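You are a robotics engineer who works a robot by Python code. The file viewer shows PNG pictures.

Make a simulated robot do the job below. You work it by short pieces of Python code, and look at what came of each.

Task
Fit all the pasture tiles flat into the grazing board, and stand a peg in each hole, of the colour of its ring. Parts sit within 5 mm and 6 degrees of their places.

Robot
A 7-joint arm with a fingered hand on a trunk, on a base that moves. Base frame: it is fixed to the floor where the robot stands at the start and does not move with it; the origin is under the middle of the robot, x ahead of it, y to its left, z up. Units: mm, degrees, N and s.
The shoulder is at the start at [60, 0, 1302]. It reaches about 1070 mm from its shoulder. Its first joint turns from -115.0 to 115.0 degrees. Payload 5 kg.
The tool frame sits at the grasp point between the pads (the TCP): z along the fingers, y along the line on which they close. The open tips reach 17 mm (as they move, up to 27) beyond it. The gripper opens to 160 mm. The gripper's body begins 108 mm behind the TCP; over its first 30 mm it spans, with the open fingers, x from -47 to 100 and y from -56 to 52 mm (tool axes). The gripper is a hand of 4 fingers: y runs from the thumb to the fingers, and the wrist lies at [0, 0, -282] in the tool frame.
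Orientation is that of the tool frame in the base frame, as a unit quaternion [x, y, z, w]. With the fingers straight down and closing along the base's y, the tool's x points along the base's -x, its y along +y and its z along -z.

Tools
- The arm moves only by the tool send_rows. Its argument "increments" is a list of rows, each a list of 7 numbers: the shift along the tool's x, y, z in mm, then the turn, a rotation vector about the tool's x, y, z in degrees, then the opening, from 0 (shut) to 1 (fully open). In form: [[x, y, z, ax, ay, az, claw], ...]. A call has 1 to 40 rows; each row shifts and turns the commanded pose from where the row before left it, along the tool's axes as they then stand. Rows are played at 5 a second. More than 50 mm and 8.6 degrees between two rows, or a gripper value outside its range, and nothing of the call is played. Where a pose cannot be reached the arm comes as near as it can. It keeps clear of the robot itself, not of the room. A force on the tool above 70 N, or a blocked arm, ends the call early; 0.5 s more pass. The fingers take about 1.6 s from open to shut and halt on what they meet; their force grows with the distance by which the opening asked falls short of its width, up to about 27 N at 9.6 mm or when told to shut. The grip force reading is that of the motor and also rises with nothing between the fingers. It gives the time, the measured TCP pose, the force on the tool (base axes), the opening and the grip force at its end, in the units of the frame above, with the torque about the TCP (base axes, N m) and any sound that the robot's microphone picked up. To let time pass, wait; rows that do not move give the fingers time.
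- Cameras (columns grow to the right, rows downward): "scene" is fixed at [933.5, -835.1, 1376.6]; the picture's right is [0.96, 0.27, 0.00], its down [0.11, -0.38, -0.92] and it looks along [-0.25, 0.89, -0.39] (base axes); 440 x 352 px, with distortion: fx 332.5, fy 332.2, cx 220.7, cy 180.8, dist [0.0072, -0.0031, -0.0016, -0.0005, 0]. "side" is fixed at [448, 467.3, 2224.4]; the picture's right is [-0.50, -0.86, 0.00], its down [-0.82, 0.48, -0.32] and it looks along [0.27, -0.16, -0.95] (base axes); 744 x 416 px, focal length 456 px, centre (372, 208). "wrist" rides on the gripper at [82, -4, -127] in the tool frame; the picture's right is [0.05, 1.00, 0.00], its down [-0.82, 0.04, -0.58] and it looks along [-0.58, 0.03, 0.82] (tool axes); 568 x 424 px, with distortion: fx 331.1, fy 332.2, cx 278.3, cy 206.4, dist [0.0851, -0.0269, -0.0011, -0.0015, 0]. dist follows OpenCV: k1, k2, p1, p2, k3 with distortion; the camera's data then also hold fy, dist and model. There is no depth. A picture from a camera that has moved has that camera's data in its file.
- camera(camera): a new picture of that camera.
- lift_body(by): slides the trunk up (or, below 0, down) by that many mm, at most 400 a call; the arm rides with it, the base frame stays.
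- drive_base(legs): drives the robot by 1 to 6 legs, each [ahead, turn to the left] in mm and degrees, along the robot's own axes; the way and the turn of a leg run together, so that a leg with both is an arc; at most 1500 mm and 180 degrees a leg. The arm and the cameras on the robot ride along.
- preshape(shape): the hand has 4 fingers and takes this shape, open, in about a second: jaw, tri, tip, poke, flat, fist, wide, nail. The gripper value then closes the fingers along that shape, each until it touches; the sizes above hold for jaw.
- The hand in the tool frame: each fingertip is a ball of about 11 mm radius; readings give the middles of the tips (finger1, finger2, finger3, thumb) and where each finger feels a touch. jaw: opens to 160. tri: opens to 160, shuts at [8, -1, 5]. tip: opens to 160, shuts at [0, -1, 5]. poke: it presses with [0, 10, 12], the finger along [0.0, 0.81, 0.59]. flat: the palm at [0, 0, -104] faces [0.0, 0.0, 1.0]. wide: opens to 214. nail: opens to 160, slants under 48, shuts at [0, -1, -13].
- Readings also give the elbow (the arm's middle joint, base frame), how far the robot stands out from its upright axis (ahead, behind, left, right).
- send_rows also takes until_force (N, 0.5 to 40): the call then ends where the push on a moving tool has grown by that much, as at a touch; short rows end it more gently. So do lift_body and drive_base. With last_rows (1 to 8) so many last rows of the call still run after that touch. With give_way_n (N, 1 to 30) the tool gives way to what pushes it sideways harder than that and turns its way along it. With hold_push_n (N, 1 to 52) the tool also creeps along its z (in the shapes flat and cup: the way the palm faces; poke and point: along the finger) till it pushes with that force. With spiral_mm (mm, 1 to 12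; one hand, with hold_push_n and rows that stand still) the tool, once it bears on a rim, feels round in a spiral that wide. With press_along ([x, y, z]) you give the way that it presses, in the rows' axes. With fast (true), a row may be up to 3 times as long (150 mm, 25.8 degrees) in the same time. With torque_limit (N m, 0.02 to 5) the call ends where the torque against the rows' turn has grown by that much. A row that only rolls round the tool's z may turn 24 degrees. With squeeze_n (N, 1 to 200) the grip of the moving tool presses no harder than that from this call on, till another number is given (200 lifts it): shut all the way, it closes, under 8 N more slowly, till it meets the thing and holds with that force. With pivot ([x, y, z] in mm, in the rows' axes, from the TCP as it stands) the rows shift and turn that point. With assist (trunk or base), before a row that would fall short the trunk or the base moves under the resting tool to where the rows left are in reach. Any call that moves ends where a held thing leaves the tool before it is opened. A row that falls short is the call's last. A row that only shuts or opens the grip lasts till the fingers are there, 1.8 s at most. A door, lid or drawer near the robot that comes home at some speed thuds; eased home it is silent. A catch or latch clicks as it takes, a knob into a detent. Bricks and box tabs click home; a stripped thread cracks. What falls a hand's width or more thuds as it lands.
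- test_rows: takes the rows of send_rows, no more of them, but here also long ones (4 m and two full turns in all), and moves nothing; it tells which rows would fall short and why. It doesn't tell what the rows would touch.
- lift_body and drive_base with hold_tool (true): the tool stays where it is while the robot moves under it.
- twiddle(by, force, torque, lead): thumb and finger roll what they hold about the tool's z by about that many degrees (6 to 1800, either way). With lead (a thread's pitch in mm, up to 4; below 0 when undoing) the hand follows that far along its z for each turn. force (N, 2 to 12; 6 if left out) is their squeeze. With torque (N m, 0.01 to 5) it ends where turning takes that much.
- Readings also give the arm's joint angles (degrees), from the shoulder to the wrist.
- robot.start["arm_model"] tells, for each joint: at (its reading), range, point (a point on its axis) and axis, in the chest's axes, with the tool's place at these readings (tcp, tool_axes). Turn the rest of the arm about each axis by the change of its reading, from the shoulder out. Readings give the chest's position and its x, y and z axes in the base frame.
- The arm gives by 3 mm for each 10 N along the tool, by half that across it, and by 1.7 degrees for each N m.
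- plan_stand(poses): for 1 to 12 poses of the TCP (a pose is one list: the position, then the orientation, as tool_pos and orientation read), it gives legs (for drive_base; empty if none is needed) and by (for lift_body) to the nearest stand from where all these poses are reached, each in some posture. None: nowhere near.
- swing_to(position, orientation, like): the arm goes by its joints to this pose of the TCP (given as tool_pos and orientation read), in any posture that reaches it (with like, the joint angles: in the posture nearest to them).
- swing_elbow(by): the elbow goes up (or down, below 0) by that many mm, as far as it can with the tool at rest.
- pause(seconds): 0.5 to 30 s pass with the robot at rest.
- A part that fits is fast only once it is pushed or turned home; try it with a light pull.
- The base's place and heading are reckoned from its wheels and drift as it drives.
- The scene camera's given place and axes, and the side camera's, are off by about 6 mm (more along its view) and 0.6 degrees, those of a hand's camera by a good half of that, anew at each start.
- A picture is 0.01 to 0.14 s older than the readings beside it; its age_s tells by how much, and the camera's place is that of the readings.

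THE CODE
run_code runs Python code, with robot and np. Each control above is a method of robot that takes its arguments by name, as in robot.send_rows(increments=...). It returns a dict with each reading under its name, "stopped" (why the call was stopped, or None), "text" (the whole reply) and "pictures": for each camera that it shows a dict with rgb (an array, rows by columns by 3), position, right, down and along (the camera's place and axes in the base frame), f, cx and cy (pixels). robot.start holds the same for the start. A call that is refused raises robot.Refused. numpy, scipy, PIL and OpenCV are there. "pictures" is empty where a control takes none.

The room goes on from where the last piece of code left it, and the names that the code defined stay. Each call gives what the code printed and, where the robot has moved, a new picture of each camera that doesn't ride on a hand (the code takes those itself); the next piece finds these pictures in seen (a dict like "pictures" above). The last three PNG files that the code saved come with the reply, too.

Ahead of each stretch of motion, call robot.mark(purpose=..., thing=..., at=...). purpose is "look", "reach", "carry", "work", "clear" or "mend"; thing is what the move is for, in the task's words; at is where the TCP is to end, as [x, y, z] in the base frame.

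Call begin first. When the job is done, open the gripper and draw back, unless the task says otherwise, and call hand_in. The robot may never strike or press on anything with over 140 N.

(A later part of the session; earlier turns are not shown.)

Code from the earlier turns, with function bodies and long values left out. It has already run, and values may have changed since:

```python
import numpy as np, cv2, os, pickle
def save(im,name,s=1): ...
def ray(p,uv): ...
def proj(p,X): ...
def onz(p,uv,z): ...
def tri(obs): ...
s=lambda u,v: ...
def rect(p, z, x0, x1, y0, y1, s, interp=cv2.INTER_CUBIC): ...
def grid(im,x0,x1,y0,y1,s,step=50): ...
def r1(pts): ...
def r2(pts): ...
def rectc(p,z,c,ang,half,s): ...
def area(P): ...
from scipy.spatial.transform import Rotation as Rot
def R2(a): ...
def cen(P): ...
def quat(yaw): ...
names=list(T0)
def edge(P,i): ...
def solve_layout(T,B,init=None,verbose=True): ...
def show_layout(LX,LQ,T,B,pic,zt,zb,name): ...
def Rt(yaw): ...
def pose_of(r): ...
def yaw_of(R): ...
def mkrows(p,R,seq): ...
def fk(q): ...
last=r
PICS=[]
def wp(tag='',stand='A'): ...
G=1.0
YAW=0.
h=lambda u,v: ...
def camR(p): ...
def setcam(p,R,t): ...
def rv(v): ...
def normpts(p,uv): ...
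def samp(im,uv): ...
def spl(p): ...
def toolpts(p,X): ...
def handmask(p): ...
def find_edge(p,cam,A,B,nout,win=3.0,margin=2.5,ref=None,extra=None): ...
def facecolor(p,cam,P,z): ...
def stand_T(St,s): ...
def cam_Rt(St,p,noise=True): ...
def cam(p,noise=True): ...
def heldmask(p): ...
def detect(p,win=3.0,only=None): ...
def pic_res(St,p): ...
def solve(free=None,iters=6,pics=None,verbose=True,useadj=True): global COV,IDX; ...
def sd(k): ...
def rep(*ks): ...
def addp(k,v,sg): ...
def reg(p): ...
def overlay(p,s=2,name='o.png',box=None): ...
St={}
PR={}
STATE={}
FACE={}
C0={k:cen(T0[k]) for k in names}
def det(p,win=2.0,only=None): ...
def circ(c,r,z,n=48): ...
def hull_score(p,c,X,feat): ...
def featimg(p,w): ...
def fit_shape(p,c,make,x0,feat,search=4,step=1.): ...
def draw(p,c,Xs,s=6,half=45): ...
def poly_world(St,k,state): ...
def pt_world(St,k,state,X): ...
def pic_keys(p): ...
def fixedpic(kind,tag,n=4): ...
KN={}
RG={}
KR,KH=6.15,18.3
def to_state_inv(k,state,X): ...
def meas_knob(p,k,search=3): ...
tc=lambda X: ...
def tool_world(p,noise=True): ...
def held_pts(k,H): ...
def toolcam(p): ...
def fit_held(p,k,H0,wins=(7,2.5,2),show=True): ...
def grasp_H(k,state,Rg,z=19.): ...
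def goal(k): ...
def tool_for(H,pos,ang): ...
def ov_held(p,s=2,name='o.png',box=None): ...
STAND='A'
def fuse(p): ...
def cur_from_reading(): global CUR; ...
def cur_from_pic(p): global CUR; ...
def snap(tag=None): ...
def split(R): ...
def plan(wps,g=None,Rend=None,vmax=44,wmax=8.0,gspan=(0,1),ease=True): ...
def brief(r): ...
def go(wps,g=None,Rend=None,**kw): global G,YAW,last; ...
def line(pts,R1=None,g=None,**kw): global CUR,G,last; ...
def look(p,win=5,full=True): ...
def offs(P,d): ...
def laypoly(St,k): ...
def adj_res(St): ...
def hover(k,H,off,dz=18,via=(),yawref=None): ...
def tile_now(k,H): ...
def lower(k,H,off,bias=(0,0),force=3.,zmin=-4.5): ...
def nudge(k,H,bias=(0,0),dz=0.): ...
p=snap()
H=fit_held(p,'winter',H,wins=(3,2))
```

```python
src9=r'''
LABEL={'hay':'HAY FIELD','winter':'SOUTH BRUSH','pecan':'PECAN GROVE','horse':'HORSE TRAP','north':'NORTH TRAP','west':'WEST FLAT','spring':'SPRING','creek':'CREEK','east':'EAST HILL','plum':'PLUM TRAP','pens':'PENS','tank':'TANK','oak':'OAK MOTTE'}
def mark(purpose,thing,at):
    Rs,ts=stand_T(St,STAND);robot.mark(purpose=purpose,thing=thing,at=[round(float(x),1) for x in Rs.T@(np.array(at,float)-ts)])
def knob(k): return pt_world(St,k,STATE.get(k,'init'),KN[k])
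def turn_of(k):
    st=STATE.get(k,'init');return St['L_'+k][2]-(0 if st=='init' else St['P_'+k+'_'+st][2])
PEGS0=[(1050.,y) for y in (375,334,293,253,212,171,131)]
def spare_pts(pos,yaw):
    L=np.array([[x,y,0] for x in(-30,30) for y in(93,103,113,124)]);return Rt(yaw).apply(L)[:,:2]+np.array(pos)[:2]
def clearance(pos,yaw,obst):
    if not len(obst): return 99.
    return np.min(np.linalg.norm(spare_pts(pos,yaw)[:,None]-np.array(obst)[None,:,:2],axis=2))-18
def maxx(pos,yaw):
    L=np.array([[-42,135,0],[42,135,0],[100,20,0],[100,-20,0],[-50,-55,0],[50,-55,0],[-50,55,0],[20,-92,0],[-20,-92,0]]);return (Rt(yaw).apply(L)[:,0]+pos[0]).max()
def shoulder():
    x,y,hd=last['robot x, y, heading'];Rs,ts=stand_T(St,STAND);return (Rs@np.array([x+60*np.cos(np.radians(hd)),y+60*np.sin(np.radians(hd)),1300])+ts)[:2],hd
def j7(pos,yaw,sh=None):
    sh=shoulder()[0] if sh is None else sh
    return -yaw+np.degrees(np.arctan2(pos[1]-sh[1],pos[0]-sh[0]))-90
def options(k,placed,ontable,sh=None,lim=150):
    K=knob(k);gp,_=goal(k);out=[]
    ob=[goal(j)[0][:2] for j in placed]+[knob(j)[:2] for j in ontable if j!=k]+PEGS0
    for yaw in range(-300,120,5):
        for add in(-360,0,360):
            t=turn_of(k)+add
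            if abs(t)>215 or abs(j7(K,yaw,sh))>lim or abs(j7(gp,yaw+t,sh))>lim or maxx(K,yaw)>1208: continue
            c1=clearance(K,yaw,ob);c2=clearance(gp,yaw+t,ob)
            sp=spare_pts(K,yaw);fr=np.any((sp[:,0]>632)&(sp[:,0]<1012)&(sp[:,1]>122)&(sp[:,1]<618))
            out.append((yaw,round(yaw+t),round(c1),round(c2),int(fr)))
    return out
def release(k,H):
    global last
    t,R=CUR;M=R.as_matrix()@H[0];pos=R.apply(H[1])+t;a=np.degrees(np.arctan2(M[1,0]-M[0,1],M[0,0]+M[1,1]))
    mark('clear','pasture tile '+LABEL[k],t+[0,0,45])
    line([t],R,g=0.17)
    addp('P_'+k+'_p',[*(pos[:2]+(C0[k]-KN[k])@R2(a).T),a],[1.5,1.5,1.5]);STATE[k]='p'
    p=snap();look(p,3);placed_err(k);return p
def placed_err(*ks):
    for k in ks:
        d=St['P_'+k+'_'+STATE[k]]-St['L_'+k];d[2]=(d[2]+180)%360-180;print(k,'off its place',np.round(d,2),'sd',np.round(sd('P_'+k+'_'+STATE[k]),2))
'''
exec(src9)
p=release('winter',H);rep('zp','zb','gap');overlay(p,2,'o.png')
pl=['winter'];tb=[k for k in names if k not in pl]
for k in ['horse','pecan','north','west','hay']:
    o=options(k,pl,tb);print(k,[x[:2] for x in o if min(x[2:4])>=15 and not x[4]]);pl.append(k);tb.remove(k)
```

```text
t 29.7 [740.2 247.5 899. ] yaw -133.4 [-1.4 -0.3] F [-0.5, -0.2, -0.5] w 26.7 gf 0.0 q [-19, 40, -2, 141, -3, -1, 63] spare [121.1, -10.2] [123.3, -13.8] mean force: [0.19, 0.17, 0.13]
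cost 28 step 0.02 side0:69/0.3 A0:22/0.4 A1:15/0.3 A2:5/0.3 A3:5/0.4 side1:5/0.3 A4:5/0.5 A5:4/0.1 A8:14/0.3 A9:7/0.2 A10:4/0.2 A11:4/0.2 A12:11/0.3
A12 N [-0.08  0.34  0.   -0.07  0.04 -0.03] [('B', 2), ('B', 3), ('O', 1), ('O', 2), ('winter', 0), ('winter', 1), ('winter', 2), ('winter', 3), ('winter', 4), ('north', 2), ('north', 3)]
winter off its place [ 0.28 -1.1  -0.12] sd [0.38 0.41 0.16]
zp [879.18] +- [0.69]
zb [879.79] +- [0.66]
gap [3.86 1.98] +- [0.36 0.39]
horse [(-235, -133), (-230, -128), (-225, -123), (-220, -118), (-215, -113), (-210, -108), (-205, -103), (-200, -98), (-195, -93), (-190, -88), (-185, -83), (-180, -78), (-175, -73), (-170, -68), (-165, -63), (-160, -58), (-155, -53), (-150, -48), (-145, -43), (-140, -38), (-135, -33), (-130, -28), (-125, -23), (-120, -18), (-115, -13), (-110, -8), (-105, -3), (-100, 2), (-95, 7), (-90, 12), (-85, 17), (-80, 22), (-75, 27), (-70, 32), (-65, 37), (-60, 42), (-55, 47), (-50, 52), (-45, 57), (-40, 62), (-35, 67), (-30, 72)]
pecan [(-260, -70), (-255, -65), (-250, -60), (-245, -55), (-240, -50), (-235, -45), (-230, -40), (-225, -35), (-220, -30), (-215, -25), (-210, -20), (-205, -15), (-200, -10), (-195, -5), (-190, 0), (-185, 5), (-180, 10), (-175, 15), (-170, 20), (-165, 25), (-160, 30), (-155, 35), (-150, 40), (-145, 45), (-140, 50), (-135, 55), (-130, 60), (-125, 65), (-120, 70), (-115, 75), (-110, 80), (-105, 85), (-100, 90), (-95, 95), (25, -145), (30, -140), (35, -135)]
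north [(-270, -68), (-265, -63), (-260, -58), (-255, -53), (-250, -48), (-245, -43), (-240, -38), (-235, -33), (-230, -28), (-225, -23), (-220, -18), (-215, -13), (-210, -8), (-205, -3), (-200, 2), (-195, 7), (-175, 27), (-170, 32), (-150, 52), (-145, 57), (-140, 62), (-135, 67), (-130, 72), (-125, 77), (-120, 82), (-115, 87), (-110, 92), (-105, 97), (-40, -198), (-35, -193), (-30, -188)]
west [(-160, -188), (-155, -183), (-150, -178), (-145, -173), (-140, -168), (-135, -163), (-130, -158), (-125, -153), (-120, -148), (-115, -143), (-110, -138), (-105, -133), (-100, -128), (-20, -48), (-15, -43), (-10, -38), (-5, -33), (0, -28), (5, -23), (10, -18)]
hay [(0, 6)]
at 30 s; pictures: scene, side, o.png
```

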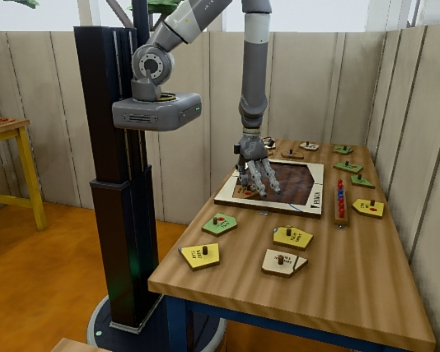

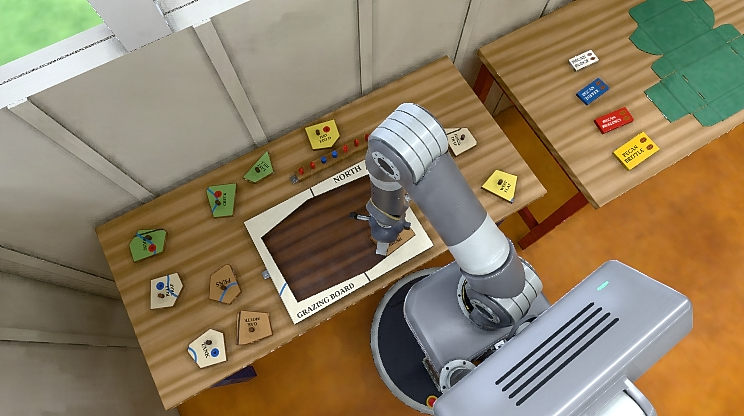

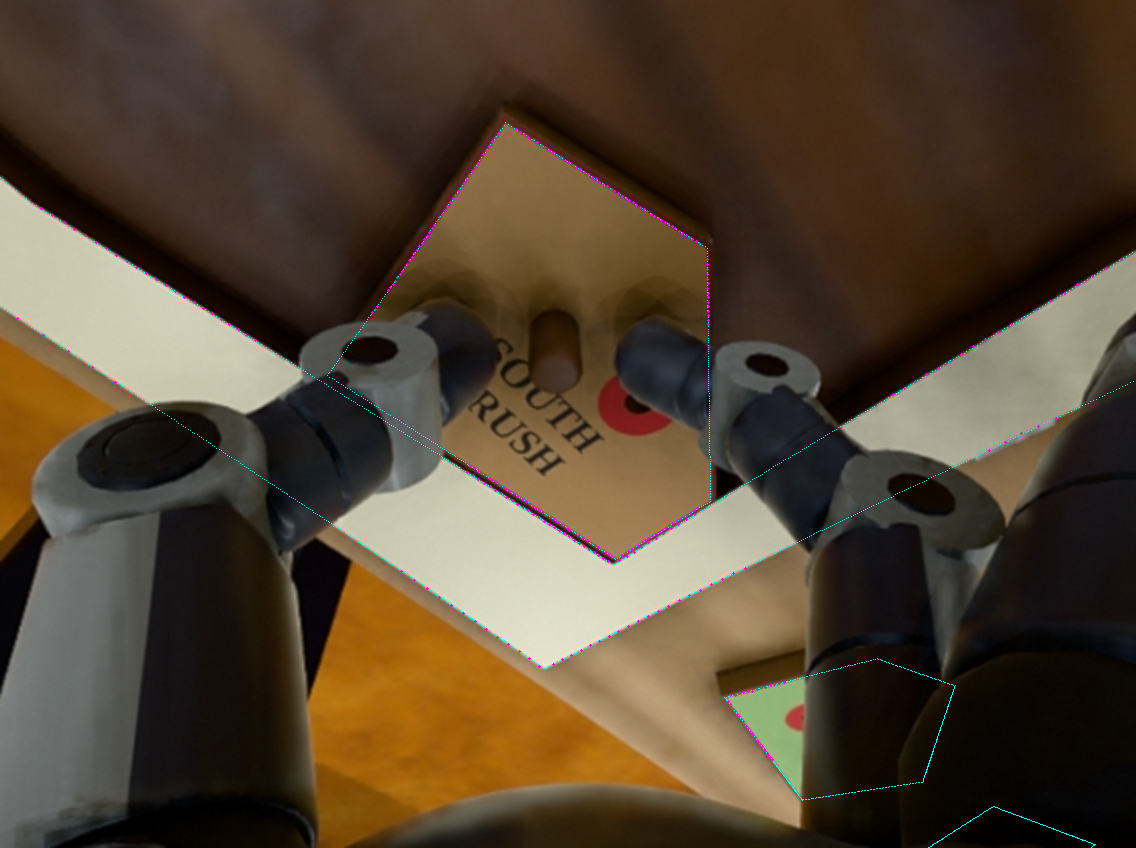

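```python
import time
src10=r'''
GZ=20.0
def bulge(a,b,z,yaw,minr=335):
    """a mid waypoint that keeps the path away from the trunk"""
    sh=shoulder()[0];a=np.array(a[:2]);b=np.array(b[:2]);m=(a+b)/2
    d=b-a;t=np.clip((sh-a)@d/(d@d),0,1);c=a+t*d;r=np.linalg.norm(c-sh)
    if .12<t<.88 and r<minr: return [(*(sh+(c-sh)/r*minr),z,yaw[0]+(yaw[1]-yaw[0])*t)]
    return []
def route(end,yaw1,ztravel,rise=None,drop=None):
    """up, over, and down to end, as one flowing path"""
    t,R=CUR;a=t[:2];b=np.array(end[:2]);d=b-a;L=np.linalg.norm(d);u=d/L;w=[];dy=yaw1-YAW
    if rise: w.append((*(a+u*2),t[2]+rise,YAW))
    f=min(55,L*.25)
    w.append((*(a+u*f),ztravel,YAW+dy*f/L*.8))
    w+=bulge(a,b,ztravel+5,(YAW,yaw1))
    w.append((*(b-u*f),max(ztravel,end[2]+8),yaw1-dy*f/L*.8))
    w.append((*end,yaw1));return w
def approach(k,yaw,Rend=None,ztravel=950,hz=40):
    K=knob(k);Rg=Rt(yaw) if Rend is None else Rend
    mark('reach','pasture tile '+LABEL[k],K+[0,0,GZ])
    go(route(K+[0,0,GZ+hz],yaw,ztravel,rise=24),g=0.3,Rend=Rg,gspan=(.25,.9))
    p=snap();look(p,6);o,im=meas_knob(p,k)
    KN[k]=o[0]
    if k in RG: RG[k]=o[1]
    ov=overlay(p,2,None);ov[-275:,-275:]=im[::2,::2];save(ov,'o.png');return p
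def grasp(k,Rg):
    global H
    K=knob(k);tg=K-Rg.apply([0,-.4,GZ]);t,R=CUR;n=4
    line([t+(tg+[0,0,12]-t)*f for f in(.3,.7,1)]+[tg+[0,0,z] for z in(6,2,0)],Rg,g=[.3,.26,.22,.18,.16,.16])
    if abs(last['ft_force'][2])>3: raise RuntimeError('touch')
    line([CUR[0]],Rg,g=0.,squeeze_n=12)
    if not 6<last['gripper_width']<13: raise RuntimeError('no knob')
    H=grasp_H(k,STATE.get(k,'init'),Rg,GZ);H=(H[0],Rg.inv().apply(K-tg));STATE[k]='held'
def carry(k,yaw1,off,ztravel=950,dz=18):
    global H
    pos,ang=goal(k);tp_,R_=tool_for(H,pos+[off[0],off[1],dz],ang)
    mark('carry','pasture tile '+LABEL[k],tp_-[off[0],off[1],dz])
    go(route(tp_,yaw1,ztravel,rise=30),Rend=R_)
    p=snap();H=fit_held(p,k,H,wins=(7,2.5,2));look(p,5);tile_now(k,H);ov_held(p,2,'o.png');return p
def seat(k,off,bias):
    global H
    lower(k,H,off,bias)
    p=snap();H=fit_held(p,k,H,wins=(4,2));look(p,3);pos,a=tile_now(k,H);ov_held(p,2,'o.png');return pos-goal(k)[0]
'''
exec(src10)
p=approach('horse',-140)
```

```text
t 32.6 [ 900.6 -137.2  933. ] yaw -139.8 [-0.1  0.2] F [0.9, 0.1, -0.3] w 46.1 gf 0.1 q [38, 49, 6, 100, -19, 37, 14] spare [125.3, -15.4] [124.1, -15.3]
cost 29 step 0.01 side0:69/0.3 A0:22/0.4 A1:15/0.3 A2:5/0.3 A3:5/0.4 side1:5/0.3 A4:5/0.5 A5:4/0.1 A8:14/0.3 A9:7/0.2 A10:4/0.2 A11:4/0.2 A12:11/0.3 A13:8/0.2
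A13 N [-0.04  0.19 -0.02  0.01 -0.02 -0.02] [('horse', 0), ('horse', 1), ('horse', 2), ('horse', 3), ('horse', 4), ('horse', 5), ('west', 1), ('west', 2)]
horse knob [ 900.08 -139.64] moved [-1.14  0.26] score 6.4
at 33 s; pictures: scene, side, o.png
```

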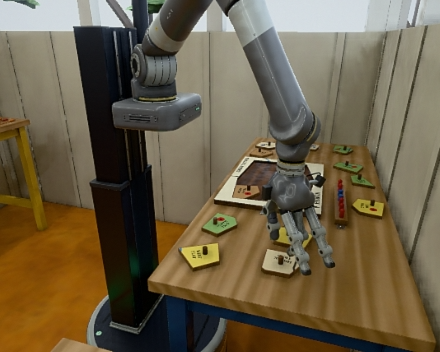

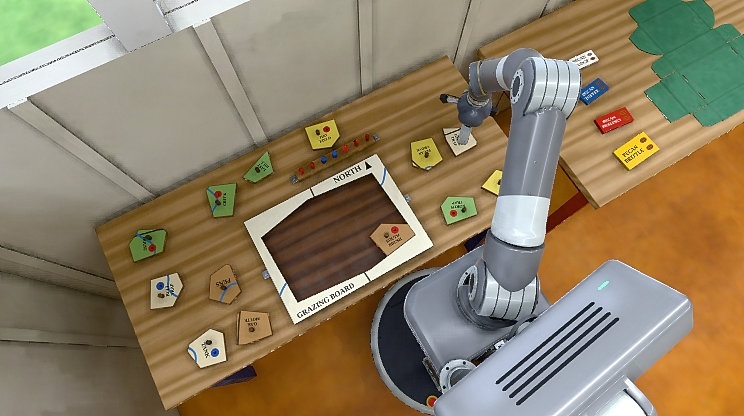

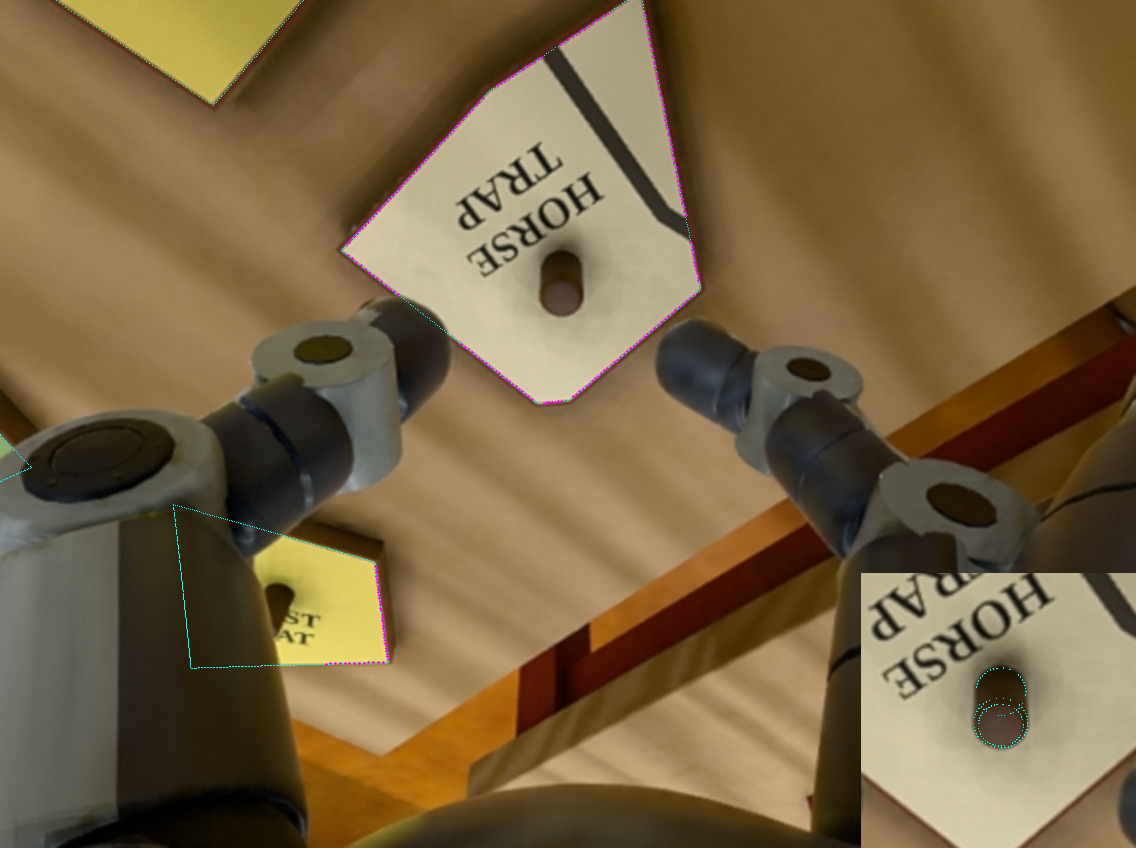

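```python
src11=r'''
def route(end,yaw1,ztravel,rise=None,drop=None):
    t,R=CUR;a=t[:2];b=np.array(end[:2]);d=b-a;L=np.linalg.norm(d);u=d/L;w=[];dy=yaw1-YAW
    if rise: w.append((*(a+u*2),t[2]+rise,YAW))
    f=min(55,L*.25)
    w.append((*(a+u*f),ztravel,YAW+dy*f/L*.8))
    w+=bulge(a,b,ztravel+3,(YAW,yaw1))
    w.append((*(b-u*f),max(ztravel,end[2]+8),yaw1-dy*f/L*.8))
    if drop: w.append((*(b-u*5),end[2]+drop,yaw1-np.sign(dy)*1.))
    w.append((*end,yaw1));return w
def carry(k,yaw1,off,ztravel=950,dz=18,rise=40):
    global H
    pos,ang=goal(k);tp_,R_=tool_for(H,pos+[off[0],off[1],dz],ang)
    y=yaw_of(R_);yaw1=y+360*np.round((yaw1-y)/360)
    mark('carry','pasture tile '+LABEL[k],tp_-[off[0],off[1],dz])
    go(route(tp_,yaw1,ztravel,rise=rise,drop=16),Rend=R_)
    p=snap();H=fit_held(p,k,H,wins=(7,2.5,2));look(p,5);tile_now(k,H);ov_held(p,2,'o.png');return p
'''
exec(src11)
grasp('horse',Rt(-140))
p=carry('horse',-38,(2,2.5))
```

```text
t 34.3 [ 900.7 -142.1  890.6] yaw -139.9 [-0.1 -0.4] F [0.0, -1.0, -0.4] w 27.9 gf 0.1 q [38, 54, 6, 98, -18, 33, 15] spare [123.8, -14.2] [123.1, -13.0]
t 35.8 [ 900.7 -142.1  890.4] yaw -139.9 [-0.1 -0.4] F [0.9, -0.1, -0.1] w 9.7 gf 11.6 q [38, 54, 6, 98, -18, 33, 15] spare [113.2, -5.6] [113.1, -5.9] mean force: [-0.15, -0.04, 0.17] touch: [-, [0.4, 5.7, 5.9], -, [-0.4, -6.5, 3.3]]
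t 39.5 [733.  331.4 915. ] yaw -38.5 [ 0.  -0.3] F [0.2, 0.4, -1.2] w 9.6 gf 12.1 q [-24, 38, 6, 138, -42, 6, 15] spare [94.3, 3.8] [95.3, 5.9] touch: [-, [0.9, 6.2, 6.3], -, [-0.5, -7.9, 4.1]]
held horse edges [0, 1, 2, 3, 4, 5] rms 0.2 t [ 0.39 -0.55 19.19] chg [ 0.39 -0.15 -0.81  1.85 -1.17 -1.37] sd [0.06 0.09 0.45 0.57 0.58 0.11] normal tilt [1.19 1.84]
cost 29 step 0.01 A0:22/0.4 A1:15/0.3 A2:5/0.3 A3:5/0.4 side1:5/0.3 A4:5/0.5 A5:4/0.1 A8:14/0.3 A9:7/0.3 A10:4/0.2 A11:4/0.2 A12:11/0.3 A13:8/0.2 A14:6/0.1
A14 N [ 0.14  0.2  -0.28  0.03  0.07 -0.02] [('B', 1), ('B', 2), ('B', 3), ('B', 4), ('O', 1), ('O', 2)]
tile err [ 4.93  0.08 16.37] ang 1.26 tilt [0.07 2.09]
at 39 s; pictures: scene, side, o.png
```

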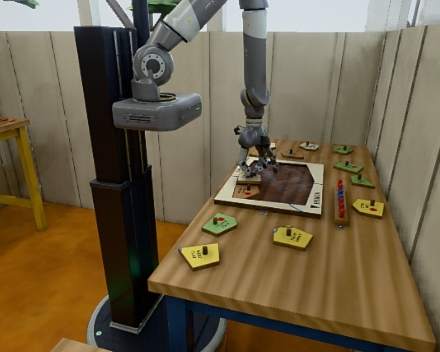

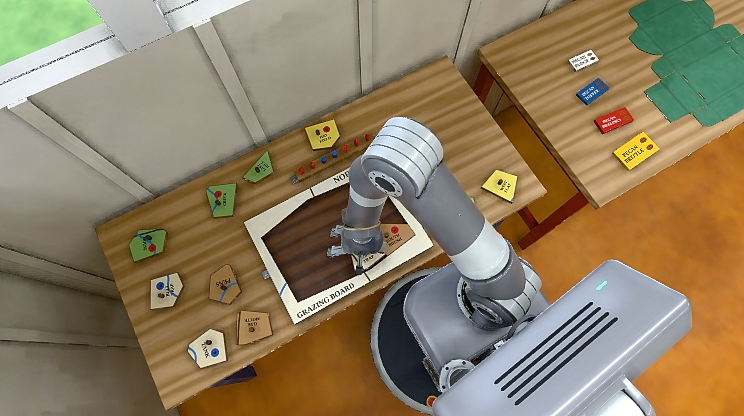

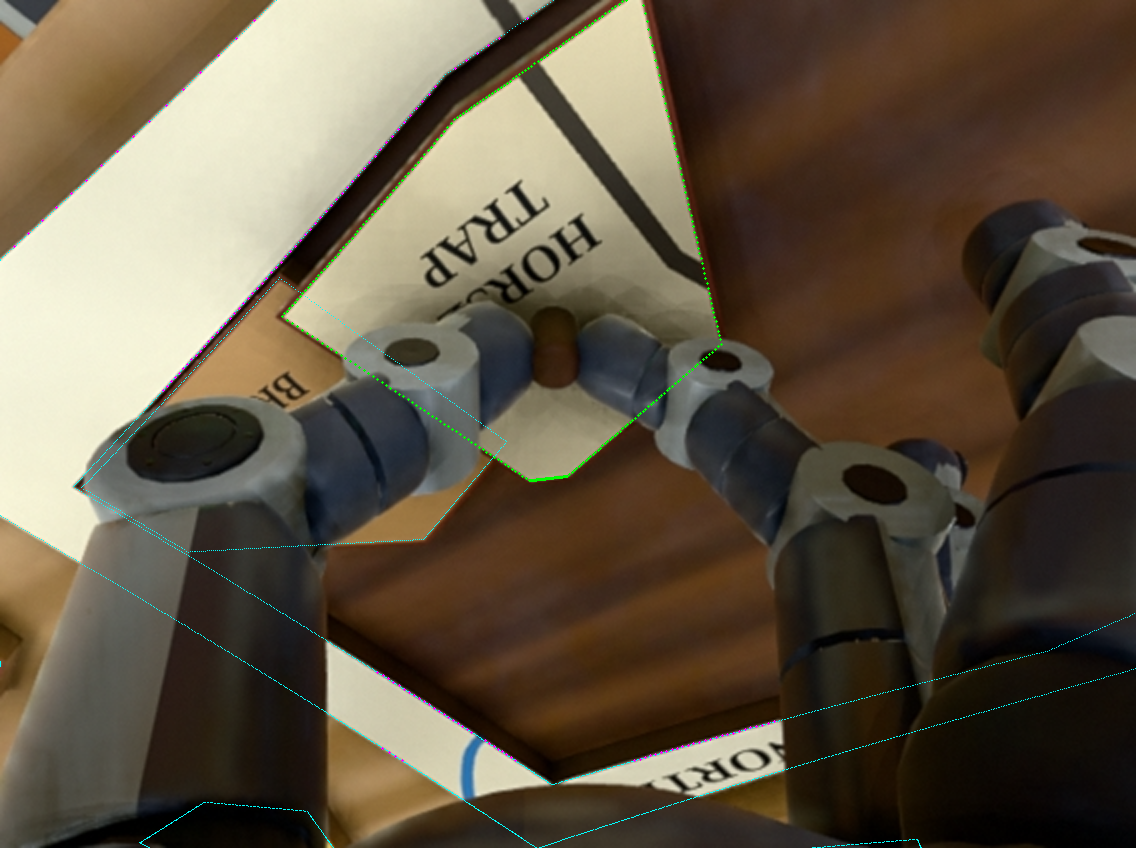

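```python
src12=r'''
import re,json
def tips_at(row):
    t=robot.test_rows(increments=[[float(x) for x in row]+[G]])['text']
    return np.array(json.loads(re.search(r'\(base frame\): (\[\[.*?\]\])',t).group(1)))
def cmd_pose():
    ax=[]
    for j in(0,1):
        e=np.zeros(6);e[j]=1500;ax.append((tips_at(e).mean(0)-tips_at(-e).mean(0))/3000)
    M=np.c_[ax[0],ax[1],np.cross(*ax)];U,_,Vt=np.linalg.svd(M);M=U@Vt
    ps=[]
    for d,r in zip([(0,0,0),(.25,.5,.75),(.5,.75,.25),(.75,.25,.5)],[(0,0,0),(179.9,0,0),(0,179.9,0),(0,0,179.9)]):
        ps.append(tips_at([*d,*r]).mean(0)-M@np.array(d))
    Rs,ts=stand_T(St,STAND);return Rs@np.mean(ps,0)+ts,Rot.from_matrix(Rs@M)
def track():
    c=cmd_pose();e=CUR[0]-c[0];r=(CUR[1]*c[1].inv()).as_rotvec(degrees=True);print('cmd',np.round(c[0],1),'actual-cmd',np.round(e,2),np.round(r,2));return c,e,r
'''
exec(src12)
t0=time.time();track();track();print(time.time()-t0)
```

```text
cmd [732.4 332.6 915.1] actual-cmd [ 1.33 -1.15 -0.2 ] [0.21 0.1  0.02]
cmd [732.4 332.6 915.1] actual-cmd [ 1.33 -1.15 -0.2 ] [0.21 0.1  0.02]
9.29007077217102
at 39 s; pictures: scene, side
```

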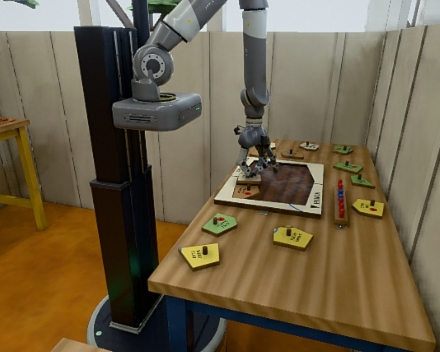

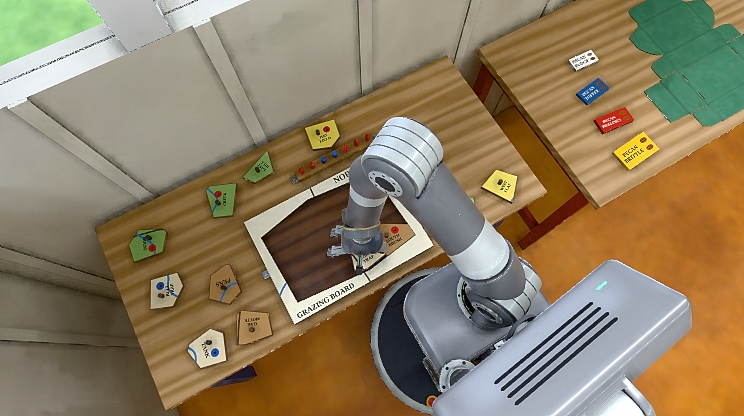

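```python
src13=r'''
def sync(f=0.):
    global CUR
    c,e,r=track();CUR=(c[0]+f*e,Rot.from_rotvec(np.radians(r)*f)*c[1])
def seat(k,off,bias,f=.2):
    global H
    sync(f);lower(k,H,off,bias)
    p=snap();H=fit_held(p,k,H,wins=(4,2));look(p,3);pos,a=tile_now(k,H);track();ov_held(p,2,'o.png');return pos-goal(k)[0]
'''
exec(src13)
ZP=879.2
seat('horse',(2,2),(-.3,-.5))
```

```text
cmd [732.4 332.6 915.1] actual-cmd [ 1.33 -1.15 -0.2 ] [0.21 0.1  0.02]
t 42.0 [728.6 330.  897.6] yaw -40.0 [ 2.1 -0.4] F [0.4, -0.2, 1.2] w 9.8 gf 11.7 q [-26, 40, 2, 139, -40, 0, 17] spare [94.3, 3.8] [95.3, 5.9] touch: [-, [0.7, 5.7, 6.3], -, [0.1, -8.3, 5.4]] stopped in row 10: the force on the tool changed by as much as was asked; the commanded pose now lies on the row's line, as far along as the tool got
held horse edges [0, 1, 2, 3, 4, 5] rms 0.1 t [ 0.25 -0.4  18.99] chg [-0.14  0.15 -0.2   0.08  0.06 -0.09] sd [0.06 0.09 0.44 0.55 0.57 0.1 ] normal tilt [1.14 1.91]
cost 29 step 0.01 A1:15/0.3 A2:5/0.3 A3:5/0.4 side1:5/0.3 A4:5/0.5 A5:4/0.1 A8:14/0.3 A9:7/0.3 A10:4/0.2 A11:4/0.2 A12:11/0.3 A13:8/0.2 A14:6/0.1 A15:3/0.3
A15 N [0.15 0.14 0.1  0.01 0.01 0.09] [('B', 2), ('B', 3), ('O', 2)]
tile err [ 0.21 -1.06 -0.18] ang -0.02 tilt [0.02 0.14]
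cmd [728.1 330.6 897.9] actual-cmd [ 0.64 -1.14  0.15] [-0.08 -0.06 -0.13]
at 42 s; pictures: scene, side, o.png
```

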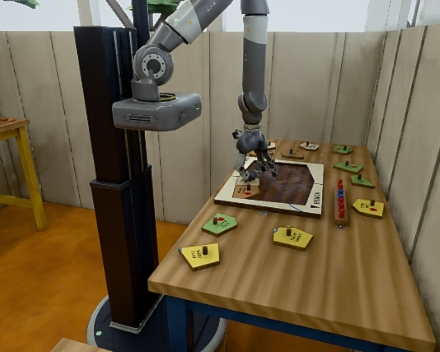

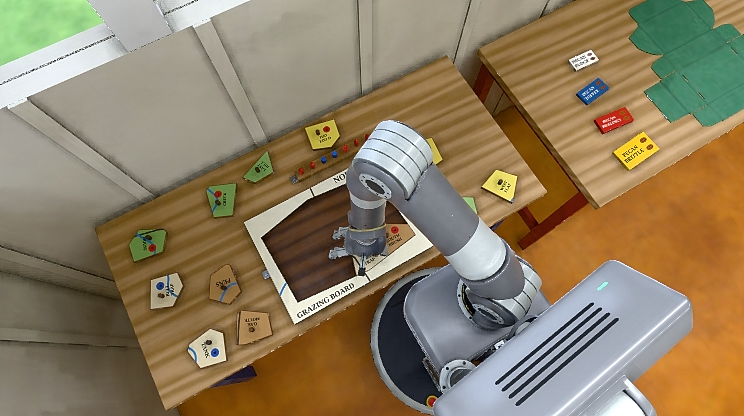

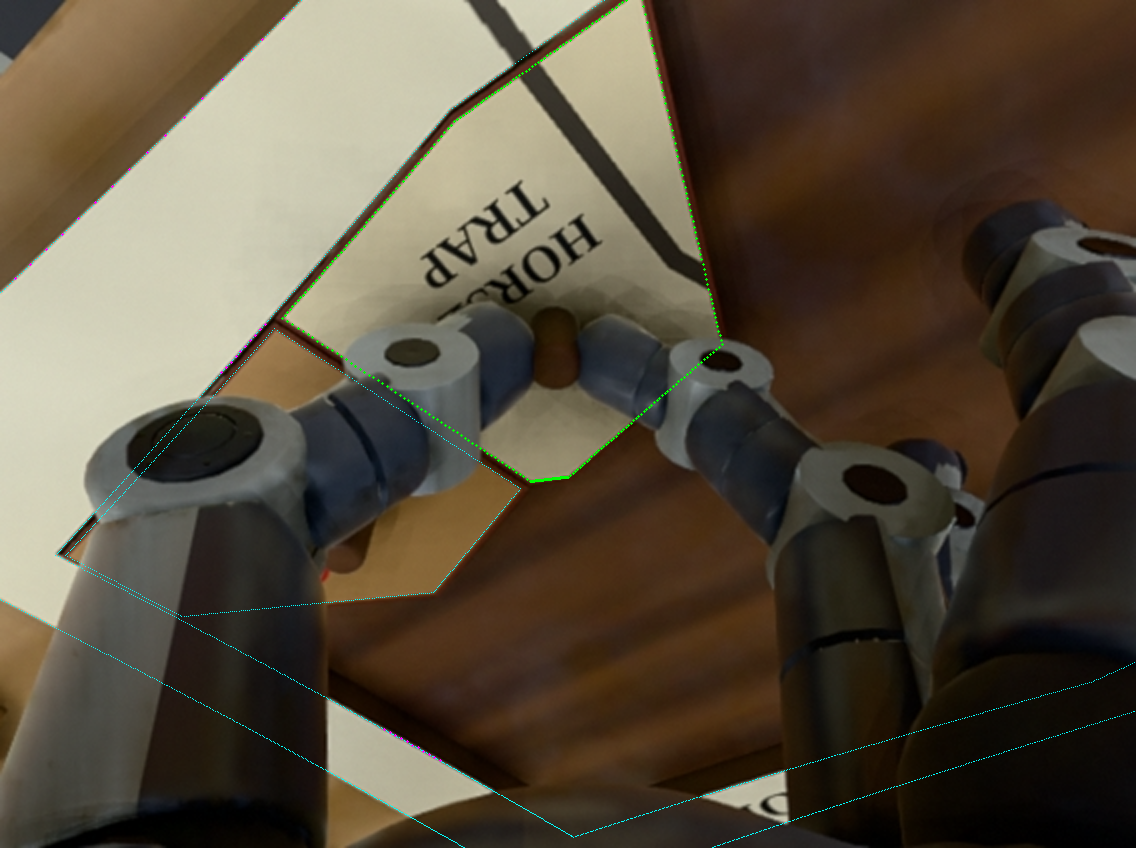

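```python
src14=r'''
_fc=facecolor if '_fc' not in globals() else _fc
def detect(p,win=3.0,only=None):
    c=cam(p);obs=[];ex=heldmask(p)
    for k in ['B','O']+names:
        if only is not None and k not in only: continue
        state='init' if k in('B','O') else p['state'].get(k,'init')
        if state=='held': continue
        P,z=poly_world(St,k,state)
        if k in ('B','O'): ref=np.array([200,200,175.])
        elif p['kind']=='wrist': ref=FACE[k]
        else:
            ref=facecolor(p,c,P,z)
            if ref is None: continue
        for i in range(len(P)):
            a,b,d,n,L=edge(P,i)
            if k=='B': n=-n
            e=find_edge(p,c,np.r_[a,z],np.r_[b,z],np.r_[n,0],win=win,ref=ref,extra=ex)
            if e is not None: e.update(k=k,i=i,state=state);obs.append(e)
    p['obs']=obs;return obs
def heldmask(p):
    m=np.zeros(p['rgb'].shape[:2],np.uint8)
    if p.get('heldpoly') is not None:
        cv2.fillPoly(m,[cv2.convexHull(np.round(p['heldpoly']).astype(np.int32))[:,0]],1);m=cv2.dilate(m,np.ones((7,7),np.uint8))
    return m
'''
exec(src14)
for k,pp in (('winter',PICS[1]),('pecan',PICS[0]),('horse',PICS[0])):
    P,z=poly_world(St,k,'init');FACE[k]=facecolor(pp,cam(pp),P,z)
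FACE['north']=PICS[9]['rgb'][335:345,375:382].reshape(-1,3).mean(0)
print(FACE)
for k in('hay','west'):FACE[k]=FACE['pecan']
for k in('tank','plum'):FACE[k]=FACE['horse']
for k in('oak','pens'):FACE[k]=FACE['winter']
for k in('spring','creek','east'):FACE[k]=np.array([100,135,60.])
p=release('horse',H);placed_err('winter')
p=approach('pecan',25)
```

```text
{'winter': array([132.,  98.,  49.]), 'pecan': array([182. , 166.5,  65. ]), 'horse': array([193.5, 181.5, 146.5]), 'north': array([147.77142857, 184.3       , 120.82857143])}
t 43.5 [727.1 331.4 898.4] yaw -40.0 [ 1.9 -0.3] F [-0.2, -0.1, 1.7] w 30.7 gf 0.1 q [-26, 40, 2, 139, -40, 0, 17] spare [123.5, -14.1] [123.9, -14.2] mean force: [0.43, 0.2, 1.82] touch: [-, -, -, [-7.6, -33.5, 19.6]]
cost 32 step 0.00 A2:5/0.2 A3:5/0.4 side1:5/0.3 A4:5/0.5 A5:4/0.1 A8:14/0.3 A9:7/0.3 A10:4/0.2 A11:4/0.2 A12:11/0.3 A13:8/0.2 A14:6/0.2 A15:3/0.3 A16:13/0.2
A16 N [ 0.4  -0.48  0.01  0.09  0.02  0.01] [('B', 2), ('B', 3), ('B', 4), ('O', 2), ('winter', 1), ('winter', 2), ('winter', 3), ('horse', 0), ('horse', 1), ('horse', 2), ('horse', 3), ('horse', 4), ('horse', 5)]
horse off its place [-0.01 -0.91 -0.03] sd [0.36 0.39 0.12]
winter off its place [ 0.59 -0.64 -0.13] sd [0.34 0.36 0.15]
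t 46.4 [906.1  -4.9 930.6] yaw 25.1 [ 0.1 -0.1] F [0.2, 0.7, -0.2] w 46.6 gf 0.0 q [46, 50, 32, 111, -58, 39, -108] spare [125.0, -15.0] [123.4, -14.7]
cost 35 step 0.02 A3:5/0.5 side1:5/0.3 A4:5/0.5 A5:4/0.1 A8:14/0.3 A9:7/0.3 A10:4/0.2 A11:4/0.2 A12:11/0.3 A13:8/0.2 A14:6/0.2 A15:3/0.3 A16:13/0.2 A17:8/0.2
A17 N [ 1.05 -0.26  0.55 -0.06 -0.05 -0.03] [('O', 0), ('O', 1), ('hay', 2), ('pecan', 0), ('pecan', 1), ('pecan', 2), ('pecan', 3), ('pecan', 4)]
pecan knob [906.41  -3.34] moved [-0.51  0.98] score 4.5
at 46 s; pictures: scene, side, o.png
```

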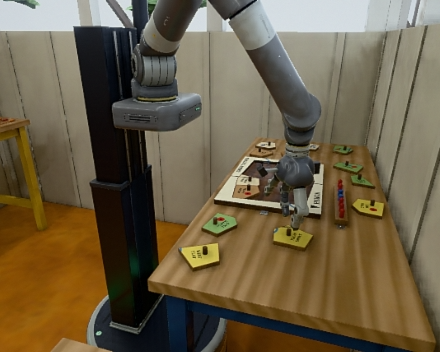

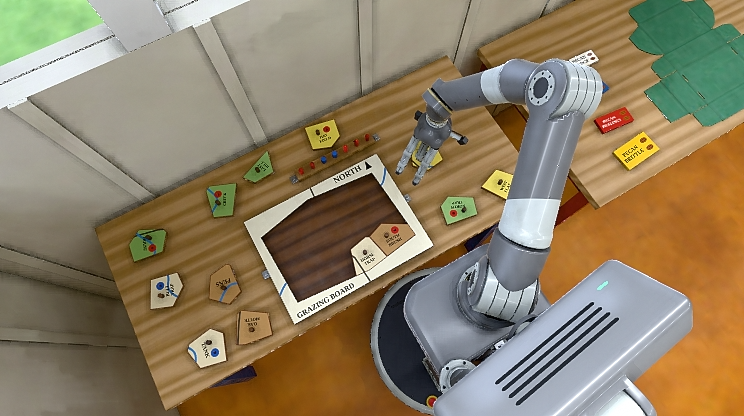

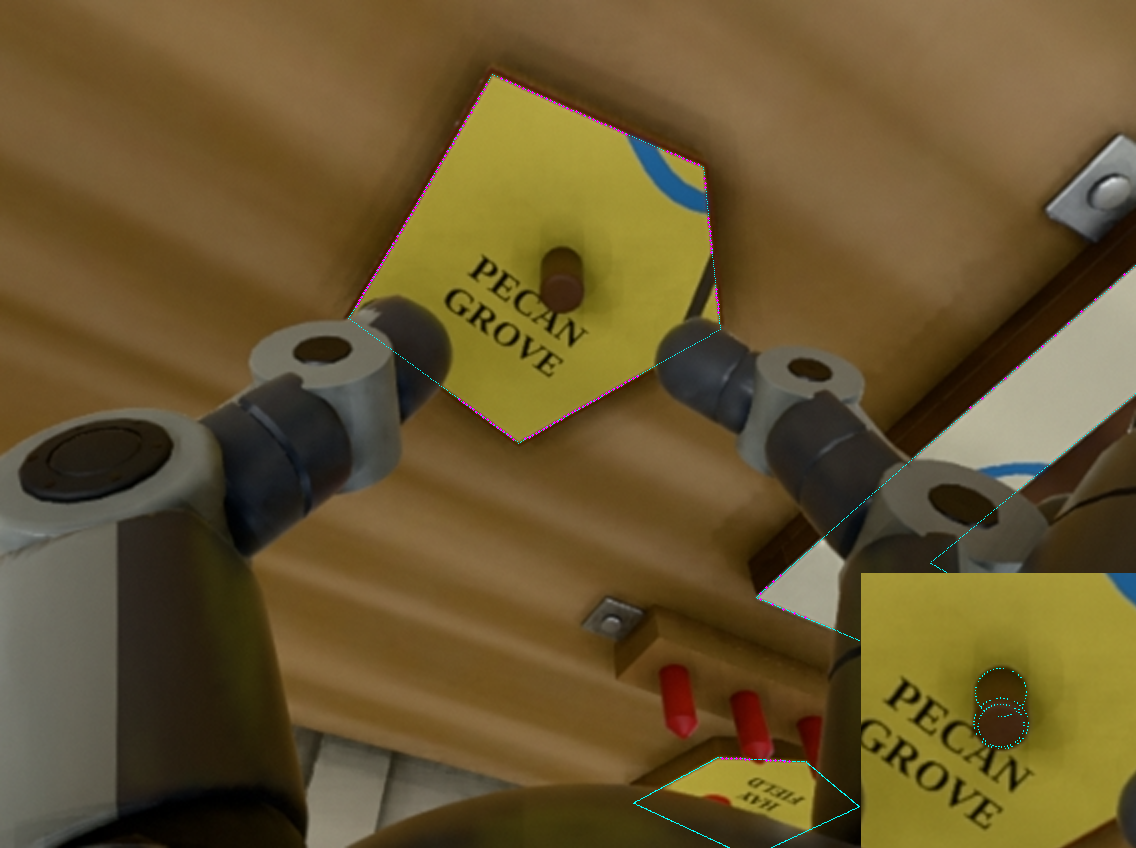

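```python
src15=r'''
def release(k,H):
    t,R=CUR;M=R.as_matrix()@H[0];pos=R.apply(H[1])+t;a=np.degrees(np.arctan2(M[1,0]-M[0,1],M[0,0]+M[1,1]))
    mark('clear','pasture tile '+LABEL[k],t+[0,0,45])
    line([t,t+[0,0,2],t+[0,0,5]],R,g=[0.11,0.15,0.19])
    addp('P_'+k+'_p',[*(pos[:2]+(C0[k]-KN[k])@R2(a).T),a],[1.5,1.5,1.5]);STATE[k]='p'
    p=snap();look(p,4);placed_err(k);return p
def grasp(k,Rg):
    global H
    sync(.3)
    K=knob(k);tg=K-Rg.apply([0,-.4,GZ]);t,R=CUR
    line([t+(tg+[0,0,12]-t)*f for f in(.3,.7,1)]+[tg+[0,0,z] for z in(6,2,0)],Rg,g=[.3,.26,.22,.18,.16,.16])
    if abs(last['ft_force'][2])>3: raise RuntimeError('touch')
    p=wp('chk');PICS.pop();fuse(p);p['kind']='wrist';p['state']=dict(STATE);k0=KN[k].copy()
    c=cam(p);x,v=fit_shape(p,c,lambda x:np.vstack([circ(x,KR,K[2]),circ(x,KR,K[2]+KH-1)]),K[:2],featimg(p,[.2,.7,.1]),search=4)
    Rw,tw=tool_world(p);e=Rw.T@(np.r_[x,K[2]]-tw);print('knob in tool',np.round(e,1),'score %.1f'%v)
    if v<1.2 or np.hypot(*e[:2])>4: save(p['rgb'],'chk.png',2);raise RuntimeError('knob not between the tips')
    q=CUR[0]+(Rg.apply([e[0],e[1]+.4,0])*.8 if np.hypot(*e[:2])>1.8 else 0)
    line([q],Rg,g=0.,squeeze_n=12)
    if not 6<last['gripper_width']<13: raise RuntimeError('no knob')
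    H=grasp_H(k,STATE.get(k,'init'),Rg,GZ);H=(rv([1.4,0,0])@H[0],Rg.inv().apply(K-tg)-[0,0,.5]);STATE[k]='held'
def look(p,win=5,full=True):
    det(p,win);solve(free=['N_'+p['tag']],pics=[p],verbose=False,useadj=False,iters=3);det(p,2)
    solve(iters=3,verbose=False)
    d={}
    for e in p['obs']: d.setdefault(e['k'],[]).append(e['i'])
    print(p['tag'],'rms %.1f'%np.sqrt(np.mean(pic_res(St,p)**2)) if p['obs'] else '','N',np.round(St['N_'+p['tag']],1),d)
    cur_from_pic(p)
'''
exec(src15)
grasp('pecan',Rt(25))
p=carry('pecan',-145,(2,2.5))
```

```text
cmd [907.4  -3.6 930.3] actual-cmd [-0.45 -1.25  1.05] [-0.04 -0.07 -0.01]
t 48.1 [906.7  -1.5 891.7] yaw 25.0 [ 0.1 -0.1] F [0.2, -0.2, -0.4] w 27.4 gf 4.9 q [44, 54, 29, 110, -60, 35, -104] spare [119.8, -11.2] [123.4, -14.7]
knob in tool [ 0.8 -2.  19.6] score 3.5
t 48.8 [908.   -3.6 890.8] yaw 25.0 [ 0.1 -0.1] F [0.1, 0.3, 0.2] w 12.4 gf 0.0 q [44, 54, 29, 110, -60, 35, -104] spare [124.1, -15.3] [123.8, -13.4] touch: [-, [-0.2, 5.4, 6.3], -, [0.0, -6.7, 4.0]]
t 54.1 [746.6 421.8 917.6] yaw -145.2 [-1.2 -0.7] F [0.1, 0.4, -1.1] w 8.9 gf 11.9 q [-48, 40, -7, 128, 12, 15, 78] spare [94.0, 3.8] [94.9, 5.1] touch: [-, [1.2, 5.1, 6.5], -, [-0.1, -6.5, 3.8]]
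held pecan edges [1, 2, 3, 4] rms 0.1 t [ 2.53 -1.53 19.79] chg [ 2.53 -1.13  0.29  0.5   7.21  0.06] sd [0.11 0.06 0.4  0.72 0.19 0.16] normal tilt [-7.19  1.9 ]
A18 rms 0.4 N [ 0.5 -0.1 -0.2 -0.1 -0.  -0.1] {'B': [3, 4], 'O': [2], 'horse': [4, 5]}
tile err [ 4.29  4.27 17.9 ] ang 0.10 tilt [-5.63 -4.38]
at 54 s; pictures: scene, side, o.png
```

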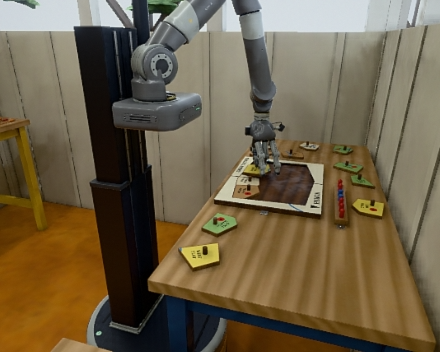

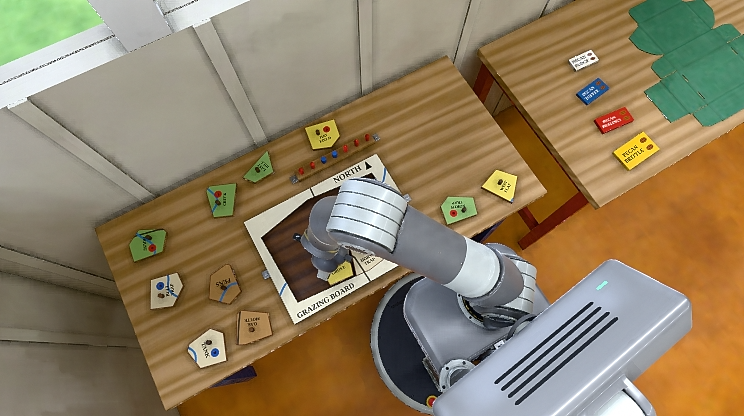

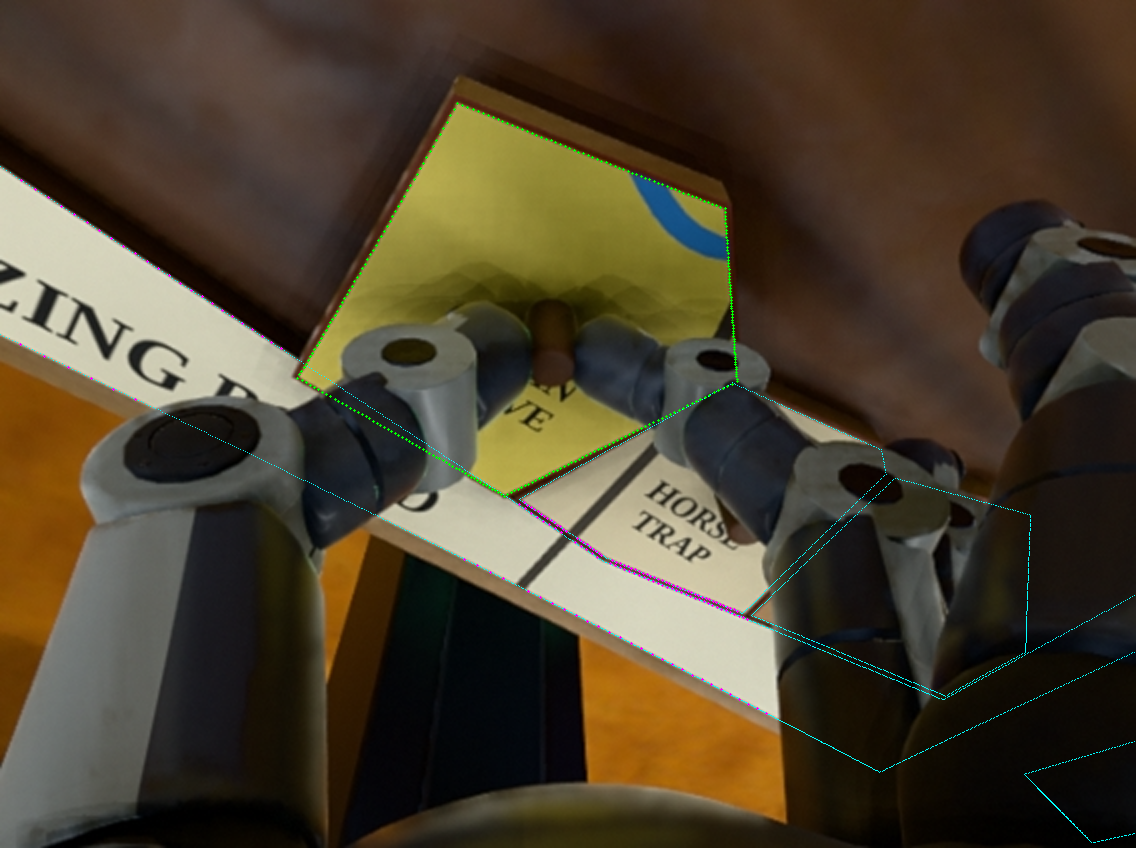

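```python
src16=r'''
def lower(k,H,off,bias=(0,0),force=3.,zmin=-4.5):
    pos,ang=goal(k);pos=pos+[bias[0],bias[1],0];tp_,R_=tool_for(H,pos,ang)
    prof=[(15,1),(11,1),(7.5,.9),(5,.5),(3,.1)]+[(z,0) for z in np.arange(1.6,zmin,-1.2)]
    dz0=CUR[0][2]-tp_[2];prof=[q for q in prof if q[0]<dz0-1]
    if np.degrees((CUR[1].inv()*R_).magnitude())>2.5: prof=[(max(dz0-.5,16),1)]+prof
    return line([tp_+[off[0]*f,off[1]*f,z] for z,f in prof],R_,until_force=force)
'''
exec(src16)
exec(src15.replace("line([q],Rg,g=0.,squeeze_n=12)","line([q,q],Rg,g=[.16,0.],squeeze_n=12) if np.any(q!=CUR[0]) else line([q],Rg,g=0.,squeeze_n=12)").replace("if not 6<last['gripper_width']<13","if not 6<last['gripper_width']<11.5 or last['grip_force']<9"))
seat('pecan',(2,2),(-.5,-.5))
```

```text
cmd [745.6 422.9 916.7] actual-cmd [ 0.99 -0.88  0.25] [-0.13 -0.05 -0.06]
t 56.8 [744.2 419.5 898.8] yaw -145.2 [-5.6  4.7] F [0.1, -0.5, 1.1] w 8.8 gf 12.0 q [-48, 45, -8, 122, 6, 25, 79] spare [94.0, 3.8] [94.9, 5.1] touch: [-, [1.1, 5.3, 6.5], -, [-0.3, -7.0, 3.0]] stopped in row 11: the force on the tool changed by as much as was asked; the commanded pose now lies on the row's line, as far along as the tool got
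held pecan edges [1, 2, 3, 4] rms 0.1 t [ 2.55 -1.55 19.72] chg [ 0.02 -0.02 -0.07  0.21 -0.25  0.03] sd [0.11 0.06 0.4  0.72 0.2  0.14] normal tilt [-6.94  2.1 ]
A19 rms 0.4 N [-0.4 -0.1  0.5 -0.   0.   0. ] {'B': [3, 4], 'O': [2], 'horse': [0, 4, 5]}
tile err [-0.73  0.25  0.42] ang 0.09 tilt [ 0.31 -0.13]
cmd [743.8 419.  899.4] actual-cmd [-0.18  0.37  0.14] [ 0.08 -0.02  0.11]
at 57 s; pictures: scene, side, o.png
```

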